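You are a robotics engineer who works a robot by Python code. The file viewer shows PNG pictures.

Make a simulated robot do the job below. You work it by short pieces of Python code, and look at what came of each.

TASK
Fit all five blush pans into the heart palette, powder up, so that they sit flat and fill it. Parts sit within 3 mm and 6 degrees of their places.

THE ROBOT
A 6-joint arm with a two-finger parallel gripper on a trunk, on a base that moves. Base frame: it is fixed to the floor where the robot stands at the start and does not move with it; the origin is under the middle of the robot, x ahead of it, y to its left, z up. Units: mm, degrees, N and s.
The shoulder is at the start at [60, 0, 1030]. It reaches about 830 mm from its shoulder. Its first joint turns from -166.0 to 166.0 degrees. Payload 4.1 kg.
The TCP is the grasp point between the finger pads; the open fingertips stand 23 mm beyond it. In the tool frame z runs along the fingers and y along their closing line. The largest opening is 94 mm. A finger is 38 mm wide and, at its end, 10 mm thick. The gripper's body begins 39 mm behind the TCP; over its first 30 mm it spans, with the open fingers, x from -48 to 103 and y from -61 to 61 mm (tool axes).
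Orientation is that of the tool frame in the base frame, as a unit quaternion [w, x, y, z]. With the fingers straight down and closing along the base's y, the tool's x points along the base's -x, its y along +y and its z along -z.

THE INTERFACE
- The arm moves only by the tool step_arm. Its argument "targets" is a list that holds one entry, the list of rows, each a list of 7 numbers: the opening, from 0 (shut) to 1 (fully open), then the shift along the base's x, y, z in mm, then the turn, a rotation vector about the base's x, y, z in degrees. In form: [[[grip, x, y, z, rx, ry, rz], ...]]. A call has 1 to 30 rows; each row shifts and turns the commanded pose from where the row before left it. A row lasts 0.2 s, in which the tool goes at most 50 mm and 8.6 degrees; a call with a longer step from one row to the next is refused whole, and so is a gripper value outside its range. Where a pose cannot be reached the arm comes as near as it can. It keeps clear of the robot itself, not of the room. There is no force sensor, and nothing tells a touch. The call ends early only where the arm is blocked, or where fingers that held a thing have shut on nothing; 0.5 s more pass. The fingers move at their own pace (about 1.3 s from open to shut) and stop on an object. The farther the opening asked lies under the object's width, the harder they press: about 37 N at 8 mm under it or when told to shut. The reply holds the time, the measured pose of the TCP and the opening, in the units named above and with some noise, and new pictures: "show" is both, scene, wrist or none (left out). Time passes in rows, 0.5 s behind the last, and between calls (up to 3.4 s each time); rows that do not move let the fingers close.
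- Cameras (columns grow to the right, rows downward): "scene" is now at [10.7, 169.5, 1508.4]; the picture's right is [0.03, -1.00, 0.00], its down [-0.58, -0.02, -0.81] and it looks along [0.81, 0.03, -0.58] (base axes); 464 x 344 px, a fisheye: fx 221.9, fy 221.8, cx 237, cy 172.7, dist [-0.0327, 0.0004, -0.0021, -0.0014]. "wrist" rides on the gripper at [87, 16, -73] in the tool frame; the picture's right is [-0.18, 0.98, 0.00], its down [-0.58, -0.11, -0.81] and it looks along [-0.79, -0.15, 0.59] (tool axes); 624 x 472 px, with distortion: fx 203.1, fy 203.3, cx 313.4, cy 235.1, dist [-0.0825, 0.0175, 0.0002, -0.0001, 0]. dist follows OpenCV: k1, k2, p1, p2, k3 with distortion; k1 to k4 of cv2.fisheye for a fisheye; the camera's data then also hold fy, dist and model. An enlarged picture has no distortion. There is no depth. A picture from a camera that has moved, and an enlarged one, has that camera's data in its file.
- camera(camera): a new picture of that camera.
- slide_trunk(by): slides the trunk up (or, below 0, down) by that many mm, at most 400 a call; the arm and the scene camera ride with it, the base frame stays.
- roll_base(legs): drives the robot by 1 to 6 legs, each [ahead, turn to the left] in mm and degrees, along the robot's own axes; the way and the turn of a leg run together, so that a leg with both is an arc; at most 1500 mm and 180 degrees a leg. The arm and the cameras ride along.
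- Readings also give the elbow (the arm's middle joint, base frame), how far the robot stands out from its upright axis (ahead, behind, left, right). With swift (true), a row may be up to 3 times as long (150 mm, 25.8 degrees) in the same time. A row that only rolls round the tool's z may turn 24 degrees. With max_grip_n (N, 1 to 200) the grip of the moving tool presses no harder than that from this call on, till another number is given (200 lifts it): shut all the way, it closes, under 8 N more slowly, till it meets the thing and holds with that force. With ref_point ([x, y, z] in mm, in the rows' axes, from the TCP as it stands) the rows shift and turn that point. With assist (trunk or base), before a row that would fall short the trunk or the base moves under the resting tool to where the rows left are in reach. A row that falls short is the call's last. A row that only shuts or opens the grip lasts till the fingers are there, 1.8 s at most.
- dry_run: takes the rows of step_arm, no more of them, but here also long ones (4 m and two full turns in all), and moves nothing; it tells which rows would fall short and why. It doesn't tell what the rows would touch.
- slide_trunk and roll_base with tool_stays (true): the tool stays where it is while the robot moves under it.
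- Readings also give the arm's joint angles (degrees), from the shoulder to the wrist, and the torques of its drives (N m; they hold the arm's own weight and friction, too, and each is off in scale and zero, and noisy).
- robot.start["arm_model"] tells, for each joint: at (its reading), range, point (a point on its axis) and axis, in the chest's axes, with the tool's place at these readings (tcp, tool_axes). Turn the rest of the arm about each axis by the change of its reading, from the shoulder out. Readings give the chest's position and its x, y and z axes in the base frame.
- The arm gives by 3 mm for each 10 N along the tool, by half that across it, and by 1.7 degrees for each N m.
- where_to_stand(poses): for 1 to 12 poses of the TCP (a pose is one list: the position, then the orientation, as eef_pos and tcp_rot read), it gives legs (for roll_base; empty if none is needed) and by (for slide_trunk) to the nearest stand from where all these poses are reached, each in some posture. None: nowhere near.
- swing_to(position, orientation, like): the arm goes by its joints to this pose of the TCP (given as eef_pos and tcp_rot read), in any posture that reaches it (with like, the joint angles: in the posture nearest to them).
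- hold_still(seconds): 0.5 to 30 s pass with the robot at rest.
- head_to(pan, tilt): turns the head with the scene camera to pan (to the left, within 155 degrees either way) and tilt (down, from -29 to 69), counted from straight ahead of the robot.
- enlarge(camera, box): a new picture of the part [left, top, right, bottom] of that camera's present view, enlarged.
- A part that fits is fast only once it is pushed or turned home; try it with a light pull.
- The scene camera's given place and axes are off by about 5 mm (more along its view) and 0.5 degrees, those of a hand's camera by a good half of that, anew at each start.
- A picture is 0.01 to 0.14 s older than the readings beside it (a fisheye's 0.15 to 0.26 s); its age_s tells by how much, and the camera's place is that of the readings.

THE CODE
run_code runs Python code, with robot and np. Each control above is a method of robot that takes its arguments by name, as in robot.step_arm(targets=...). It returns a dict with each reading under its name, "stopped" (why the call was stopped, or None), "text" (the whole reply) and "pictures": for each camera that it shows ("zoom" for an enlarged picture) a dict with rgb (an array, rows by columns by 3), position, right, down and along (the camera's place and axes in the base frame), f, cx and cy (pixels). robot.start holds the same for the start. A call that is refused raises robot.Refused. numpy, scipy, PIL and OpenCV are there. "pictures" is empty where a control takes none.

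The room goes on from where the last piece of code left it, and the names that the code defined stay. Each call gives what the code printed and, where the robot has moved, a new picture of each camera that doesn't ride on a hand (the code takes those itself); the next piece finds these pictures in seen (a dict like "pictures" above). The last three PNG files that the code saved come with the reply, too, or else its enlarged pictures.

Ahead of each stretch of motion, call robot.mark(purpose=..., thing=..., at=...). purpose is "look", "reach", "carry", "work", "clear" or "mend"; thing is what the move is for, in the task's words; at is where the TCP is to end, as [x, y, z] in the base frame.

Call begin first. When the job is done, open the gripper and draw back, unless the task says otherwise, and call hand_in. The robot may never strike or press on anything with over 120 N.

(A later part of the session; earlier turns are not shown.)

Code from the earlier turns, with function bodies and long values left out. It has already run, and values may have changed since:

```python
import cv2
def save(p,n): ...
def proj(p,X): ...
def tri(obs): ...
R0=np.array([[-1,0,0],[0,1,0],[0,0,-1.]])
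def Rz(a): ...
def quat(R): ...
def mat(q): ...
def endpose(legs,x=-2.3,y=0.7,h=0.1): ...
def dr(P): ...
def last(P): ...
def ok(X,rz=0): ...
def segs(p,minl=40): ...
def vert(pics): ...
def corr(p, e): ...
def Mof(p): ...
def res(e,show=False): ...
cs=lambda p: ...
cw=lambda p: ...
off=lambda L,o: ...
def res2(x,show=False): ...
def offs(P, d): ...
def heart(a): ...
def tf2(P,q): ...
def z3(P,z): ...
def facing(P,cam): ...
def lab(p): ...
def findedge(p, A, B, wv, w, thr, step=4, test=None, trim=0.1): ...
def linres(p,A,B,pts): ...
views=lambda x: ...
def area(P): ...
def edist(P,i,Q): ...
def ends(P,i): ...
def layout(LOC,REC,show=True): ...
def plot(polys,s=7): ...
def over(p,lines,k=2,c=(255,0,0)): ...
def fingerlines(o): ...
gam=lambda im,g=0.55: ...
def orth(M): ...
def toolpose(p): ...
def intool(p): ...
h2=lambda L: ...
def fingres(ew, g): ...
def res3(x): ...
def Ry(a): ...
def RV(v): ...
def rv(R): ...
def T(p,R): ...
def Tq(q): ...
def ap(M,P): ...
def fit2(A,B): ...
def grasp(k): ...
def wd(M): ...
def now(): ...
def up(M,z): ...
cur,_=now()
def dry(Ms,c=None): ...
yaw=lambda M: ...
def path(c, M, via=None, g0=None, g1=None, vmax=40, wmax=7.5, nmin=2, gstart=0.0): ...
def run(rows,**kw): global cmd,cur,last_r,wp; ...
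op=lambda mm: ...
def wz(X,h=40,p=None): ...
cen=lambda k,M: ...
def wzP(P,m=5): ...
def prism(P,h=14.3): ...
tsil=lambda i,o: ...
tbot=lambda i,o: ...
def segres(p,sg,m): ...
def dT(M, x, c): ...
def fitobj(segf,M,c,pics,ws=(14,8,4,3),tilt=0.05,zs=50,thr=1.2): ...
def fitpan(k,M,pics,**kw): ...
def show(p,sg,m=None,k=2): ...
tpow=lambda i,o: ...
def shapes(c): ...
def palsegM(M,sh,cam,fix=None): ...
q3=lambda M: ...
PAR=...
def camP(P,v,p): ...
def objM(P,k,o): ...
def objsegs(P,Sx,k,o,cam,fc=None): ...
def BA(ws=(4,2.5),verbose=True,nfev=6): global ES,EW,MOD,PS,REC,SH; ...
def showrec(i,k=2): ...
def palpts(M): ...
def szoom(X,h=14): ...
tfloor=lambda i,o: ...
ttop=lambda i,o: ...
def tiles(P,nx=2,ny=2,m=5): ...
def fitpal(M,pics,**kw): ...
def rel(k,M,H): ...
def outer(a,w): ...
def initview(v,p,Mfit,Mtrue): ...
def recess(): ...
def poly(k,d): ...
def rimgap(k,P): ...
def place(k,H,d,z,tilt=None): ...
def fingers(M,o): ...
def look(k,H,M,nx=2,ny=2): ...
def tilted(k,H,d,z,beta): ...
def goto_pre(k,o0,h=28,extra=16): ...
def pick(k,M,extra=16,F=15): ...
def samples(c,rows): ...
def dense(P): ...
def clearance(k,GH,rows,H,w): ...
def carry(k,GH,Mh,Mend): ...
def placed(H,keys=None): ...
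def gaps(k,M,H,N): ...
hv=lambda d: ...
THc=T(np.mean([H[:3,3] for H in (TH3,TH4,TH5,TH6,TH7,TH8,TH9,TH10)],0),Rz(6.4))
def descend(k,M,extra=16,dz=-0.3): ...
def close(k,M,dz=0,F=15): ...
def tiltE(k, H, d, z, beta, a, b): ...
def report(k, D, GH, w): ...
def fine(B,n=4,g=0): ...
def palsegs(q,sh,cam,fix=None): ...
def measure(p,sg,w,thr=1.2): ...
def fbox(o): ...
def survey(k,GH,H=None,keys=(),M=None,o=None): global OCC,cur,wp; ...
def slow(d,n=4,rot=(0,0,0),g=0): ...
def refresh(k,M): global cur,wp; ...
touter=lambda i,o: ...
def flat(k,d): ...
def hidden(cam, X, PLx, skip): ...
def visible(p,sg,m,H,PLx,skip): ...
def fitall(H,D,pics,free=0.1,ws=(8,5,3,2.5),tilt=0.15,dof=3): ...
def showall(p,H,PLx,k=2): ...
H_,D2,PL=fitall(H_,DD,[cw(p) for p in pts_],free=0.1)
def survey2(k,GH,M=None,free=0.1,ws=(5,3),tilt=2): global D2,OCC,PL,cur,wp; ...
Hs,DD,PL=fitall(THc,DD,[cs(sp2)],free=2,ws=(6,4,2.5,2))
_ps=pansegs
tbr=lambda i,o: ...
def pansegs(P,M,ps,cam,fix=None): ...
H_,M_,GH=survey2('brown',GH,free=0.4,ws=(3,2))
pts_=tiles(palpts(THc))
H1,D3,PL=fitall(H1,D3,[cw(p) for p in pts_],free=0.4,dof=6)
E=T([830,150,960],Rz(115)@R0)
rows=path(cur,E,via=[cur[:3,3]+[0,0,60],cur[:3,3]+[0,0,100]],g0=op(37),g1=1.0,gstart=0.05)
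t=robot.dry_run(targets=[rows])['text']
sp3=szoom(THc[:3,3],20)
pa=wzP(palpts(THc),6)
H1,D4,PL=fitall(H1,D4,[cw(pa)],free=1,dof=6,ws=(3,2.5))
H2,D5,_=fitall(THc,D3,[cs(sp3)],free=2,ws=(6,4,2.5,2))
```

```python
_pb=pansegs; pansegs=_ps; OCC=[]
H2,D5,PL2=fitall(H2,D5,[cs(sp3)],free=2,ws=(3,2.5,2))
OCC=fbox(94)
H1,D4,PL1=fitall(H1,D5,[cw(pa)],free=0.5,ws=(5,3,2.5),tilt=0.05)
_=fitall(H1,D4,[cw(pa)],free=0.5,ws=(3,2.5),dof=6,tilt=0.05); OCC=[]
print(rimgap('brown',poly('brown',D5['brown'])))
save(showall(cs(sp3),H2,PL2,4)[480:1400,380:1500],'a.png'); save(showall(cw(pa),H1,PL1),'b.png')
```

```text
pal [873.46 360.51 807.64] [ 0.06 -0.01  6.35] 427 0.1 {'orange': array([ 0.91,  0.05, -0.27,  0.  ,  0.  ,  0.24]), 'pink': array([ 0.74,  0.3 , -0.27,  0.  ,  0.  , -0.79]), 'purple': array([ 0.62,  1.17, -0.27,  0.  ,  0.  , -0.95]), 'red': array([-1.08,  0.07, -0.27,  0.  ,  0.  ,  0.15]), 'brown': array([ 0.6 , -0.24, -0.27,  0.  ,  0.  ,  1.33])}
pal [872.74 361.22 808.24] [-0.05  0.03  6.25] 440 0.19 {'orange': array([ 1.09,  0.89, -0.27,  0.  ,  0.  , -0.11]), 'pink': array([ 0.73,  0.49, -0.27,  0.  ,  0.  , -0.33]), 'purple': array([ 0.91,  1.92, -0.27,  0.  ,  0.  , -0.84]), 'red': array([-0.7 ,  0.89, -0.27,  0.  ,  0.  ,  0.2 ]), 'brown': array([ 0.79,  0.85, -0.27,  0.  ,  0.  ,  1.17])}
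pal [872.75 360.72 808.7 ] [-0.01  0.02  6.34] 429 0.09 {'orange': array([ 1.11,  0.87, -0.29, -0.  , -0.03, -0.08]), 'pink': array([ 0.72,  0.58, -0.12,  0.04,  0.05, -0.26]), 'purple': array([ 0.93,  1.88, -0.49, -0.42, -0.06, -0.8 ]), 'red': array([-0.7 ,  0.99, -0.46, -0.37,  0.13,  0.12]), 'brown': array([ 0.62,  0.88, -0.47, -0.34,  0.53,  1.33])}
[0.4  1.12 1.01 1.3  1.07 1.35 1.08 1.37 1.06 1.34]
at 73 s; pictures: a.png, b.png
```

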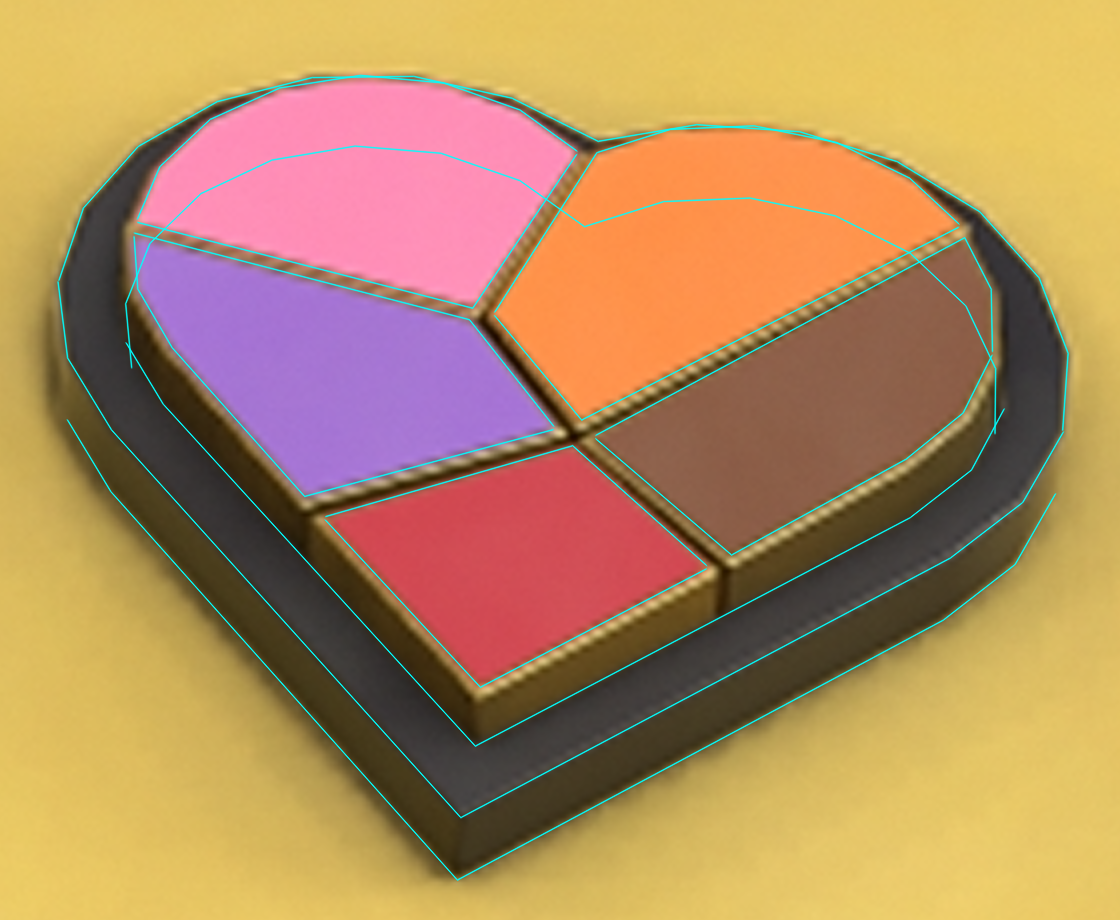

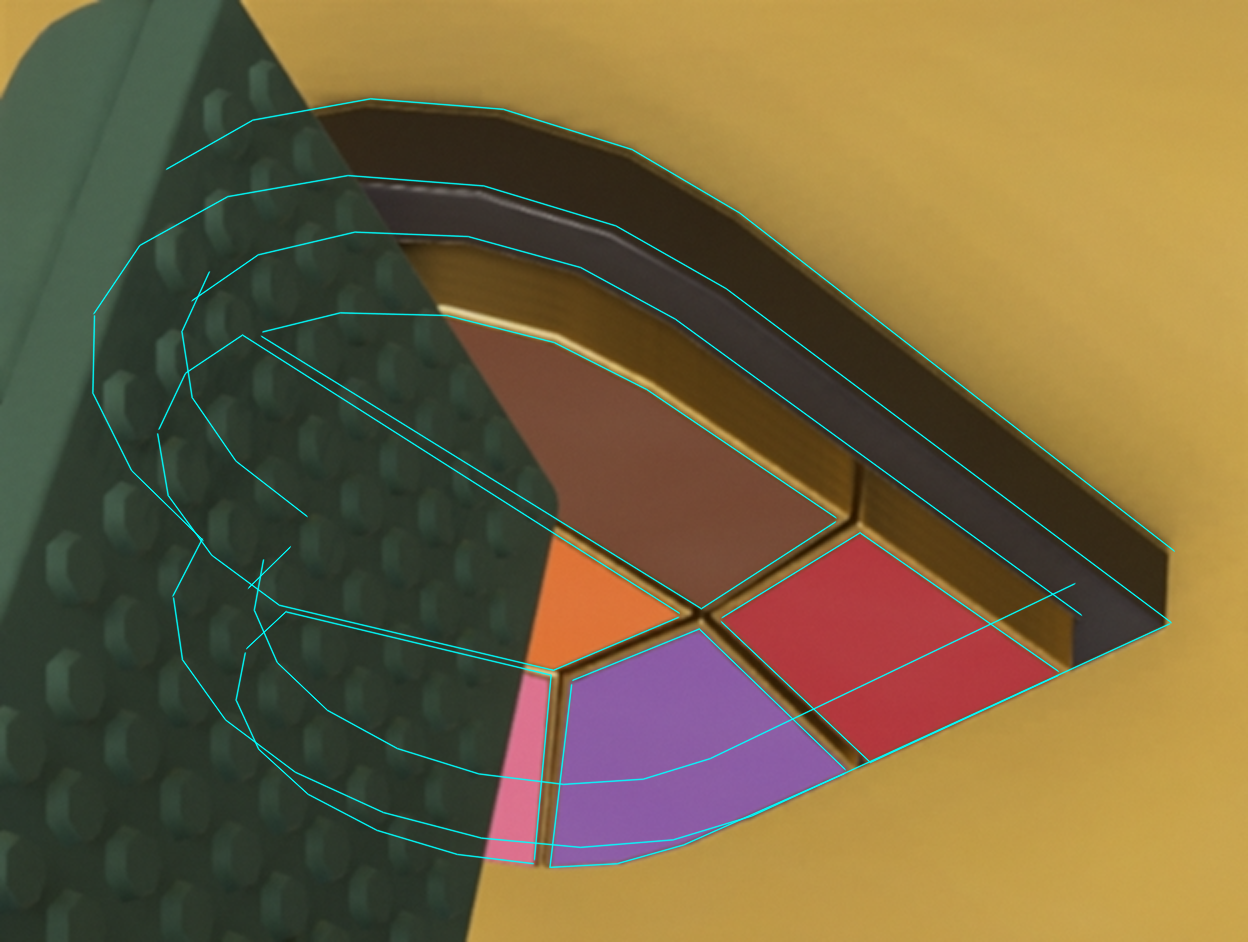

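Request:
hand_in()

```text
Handed in.
```

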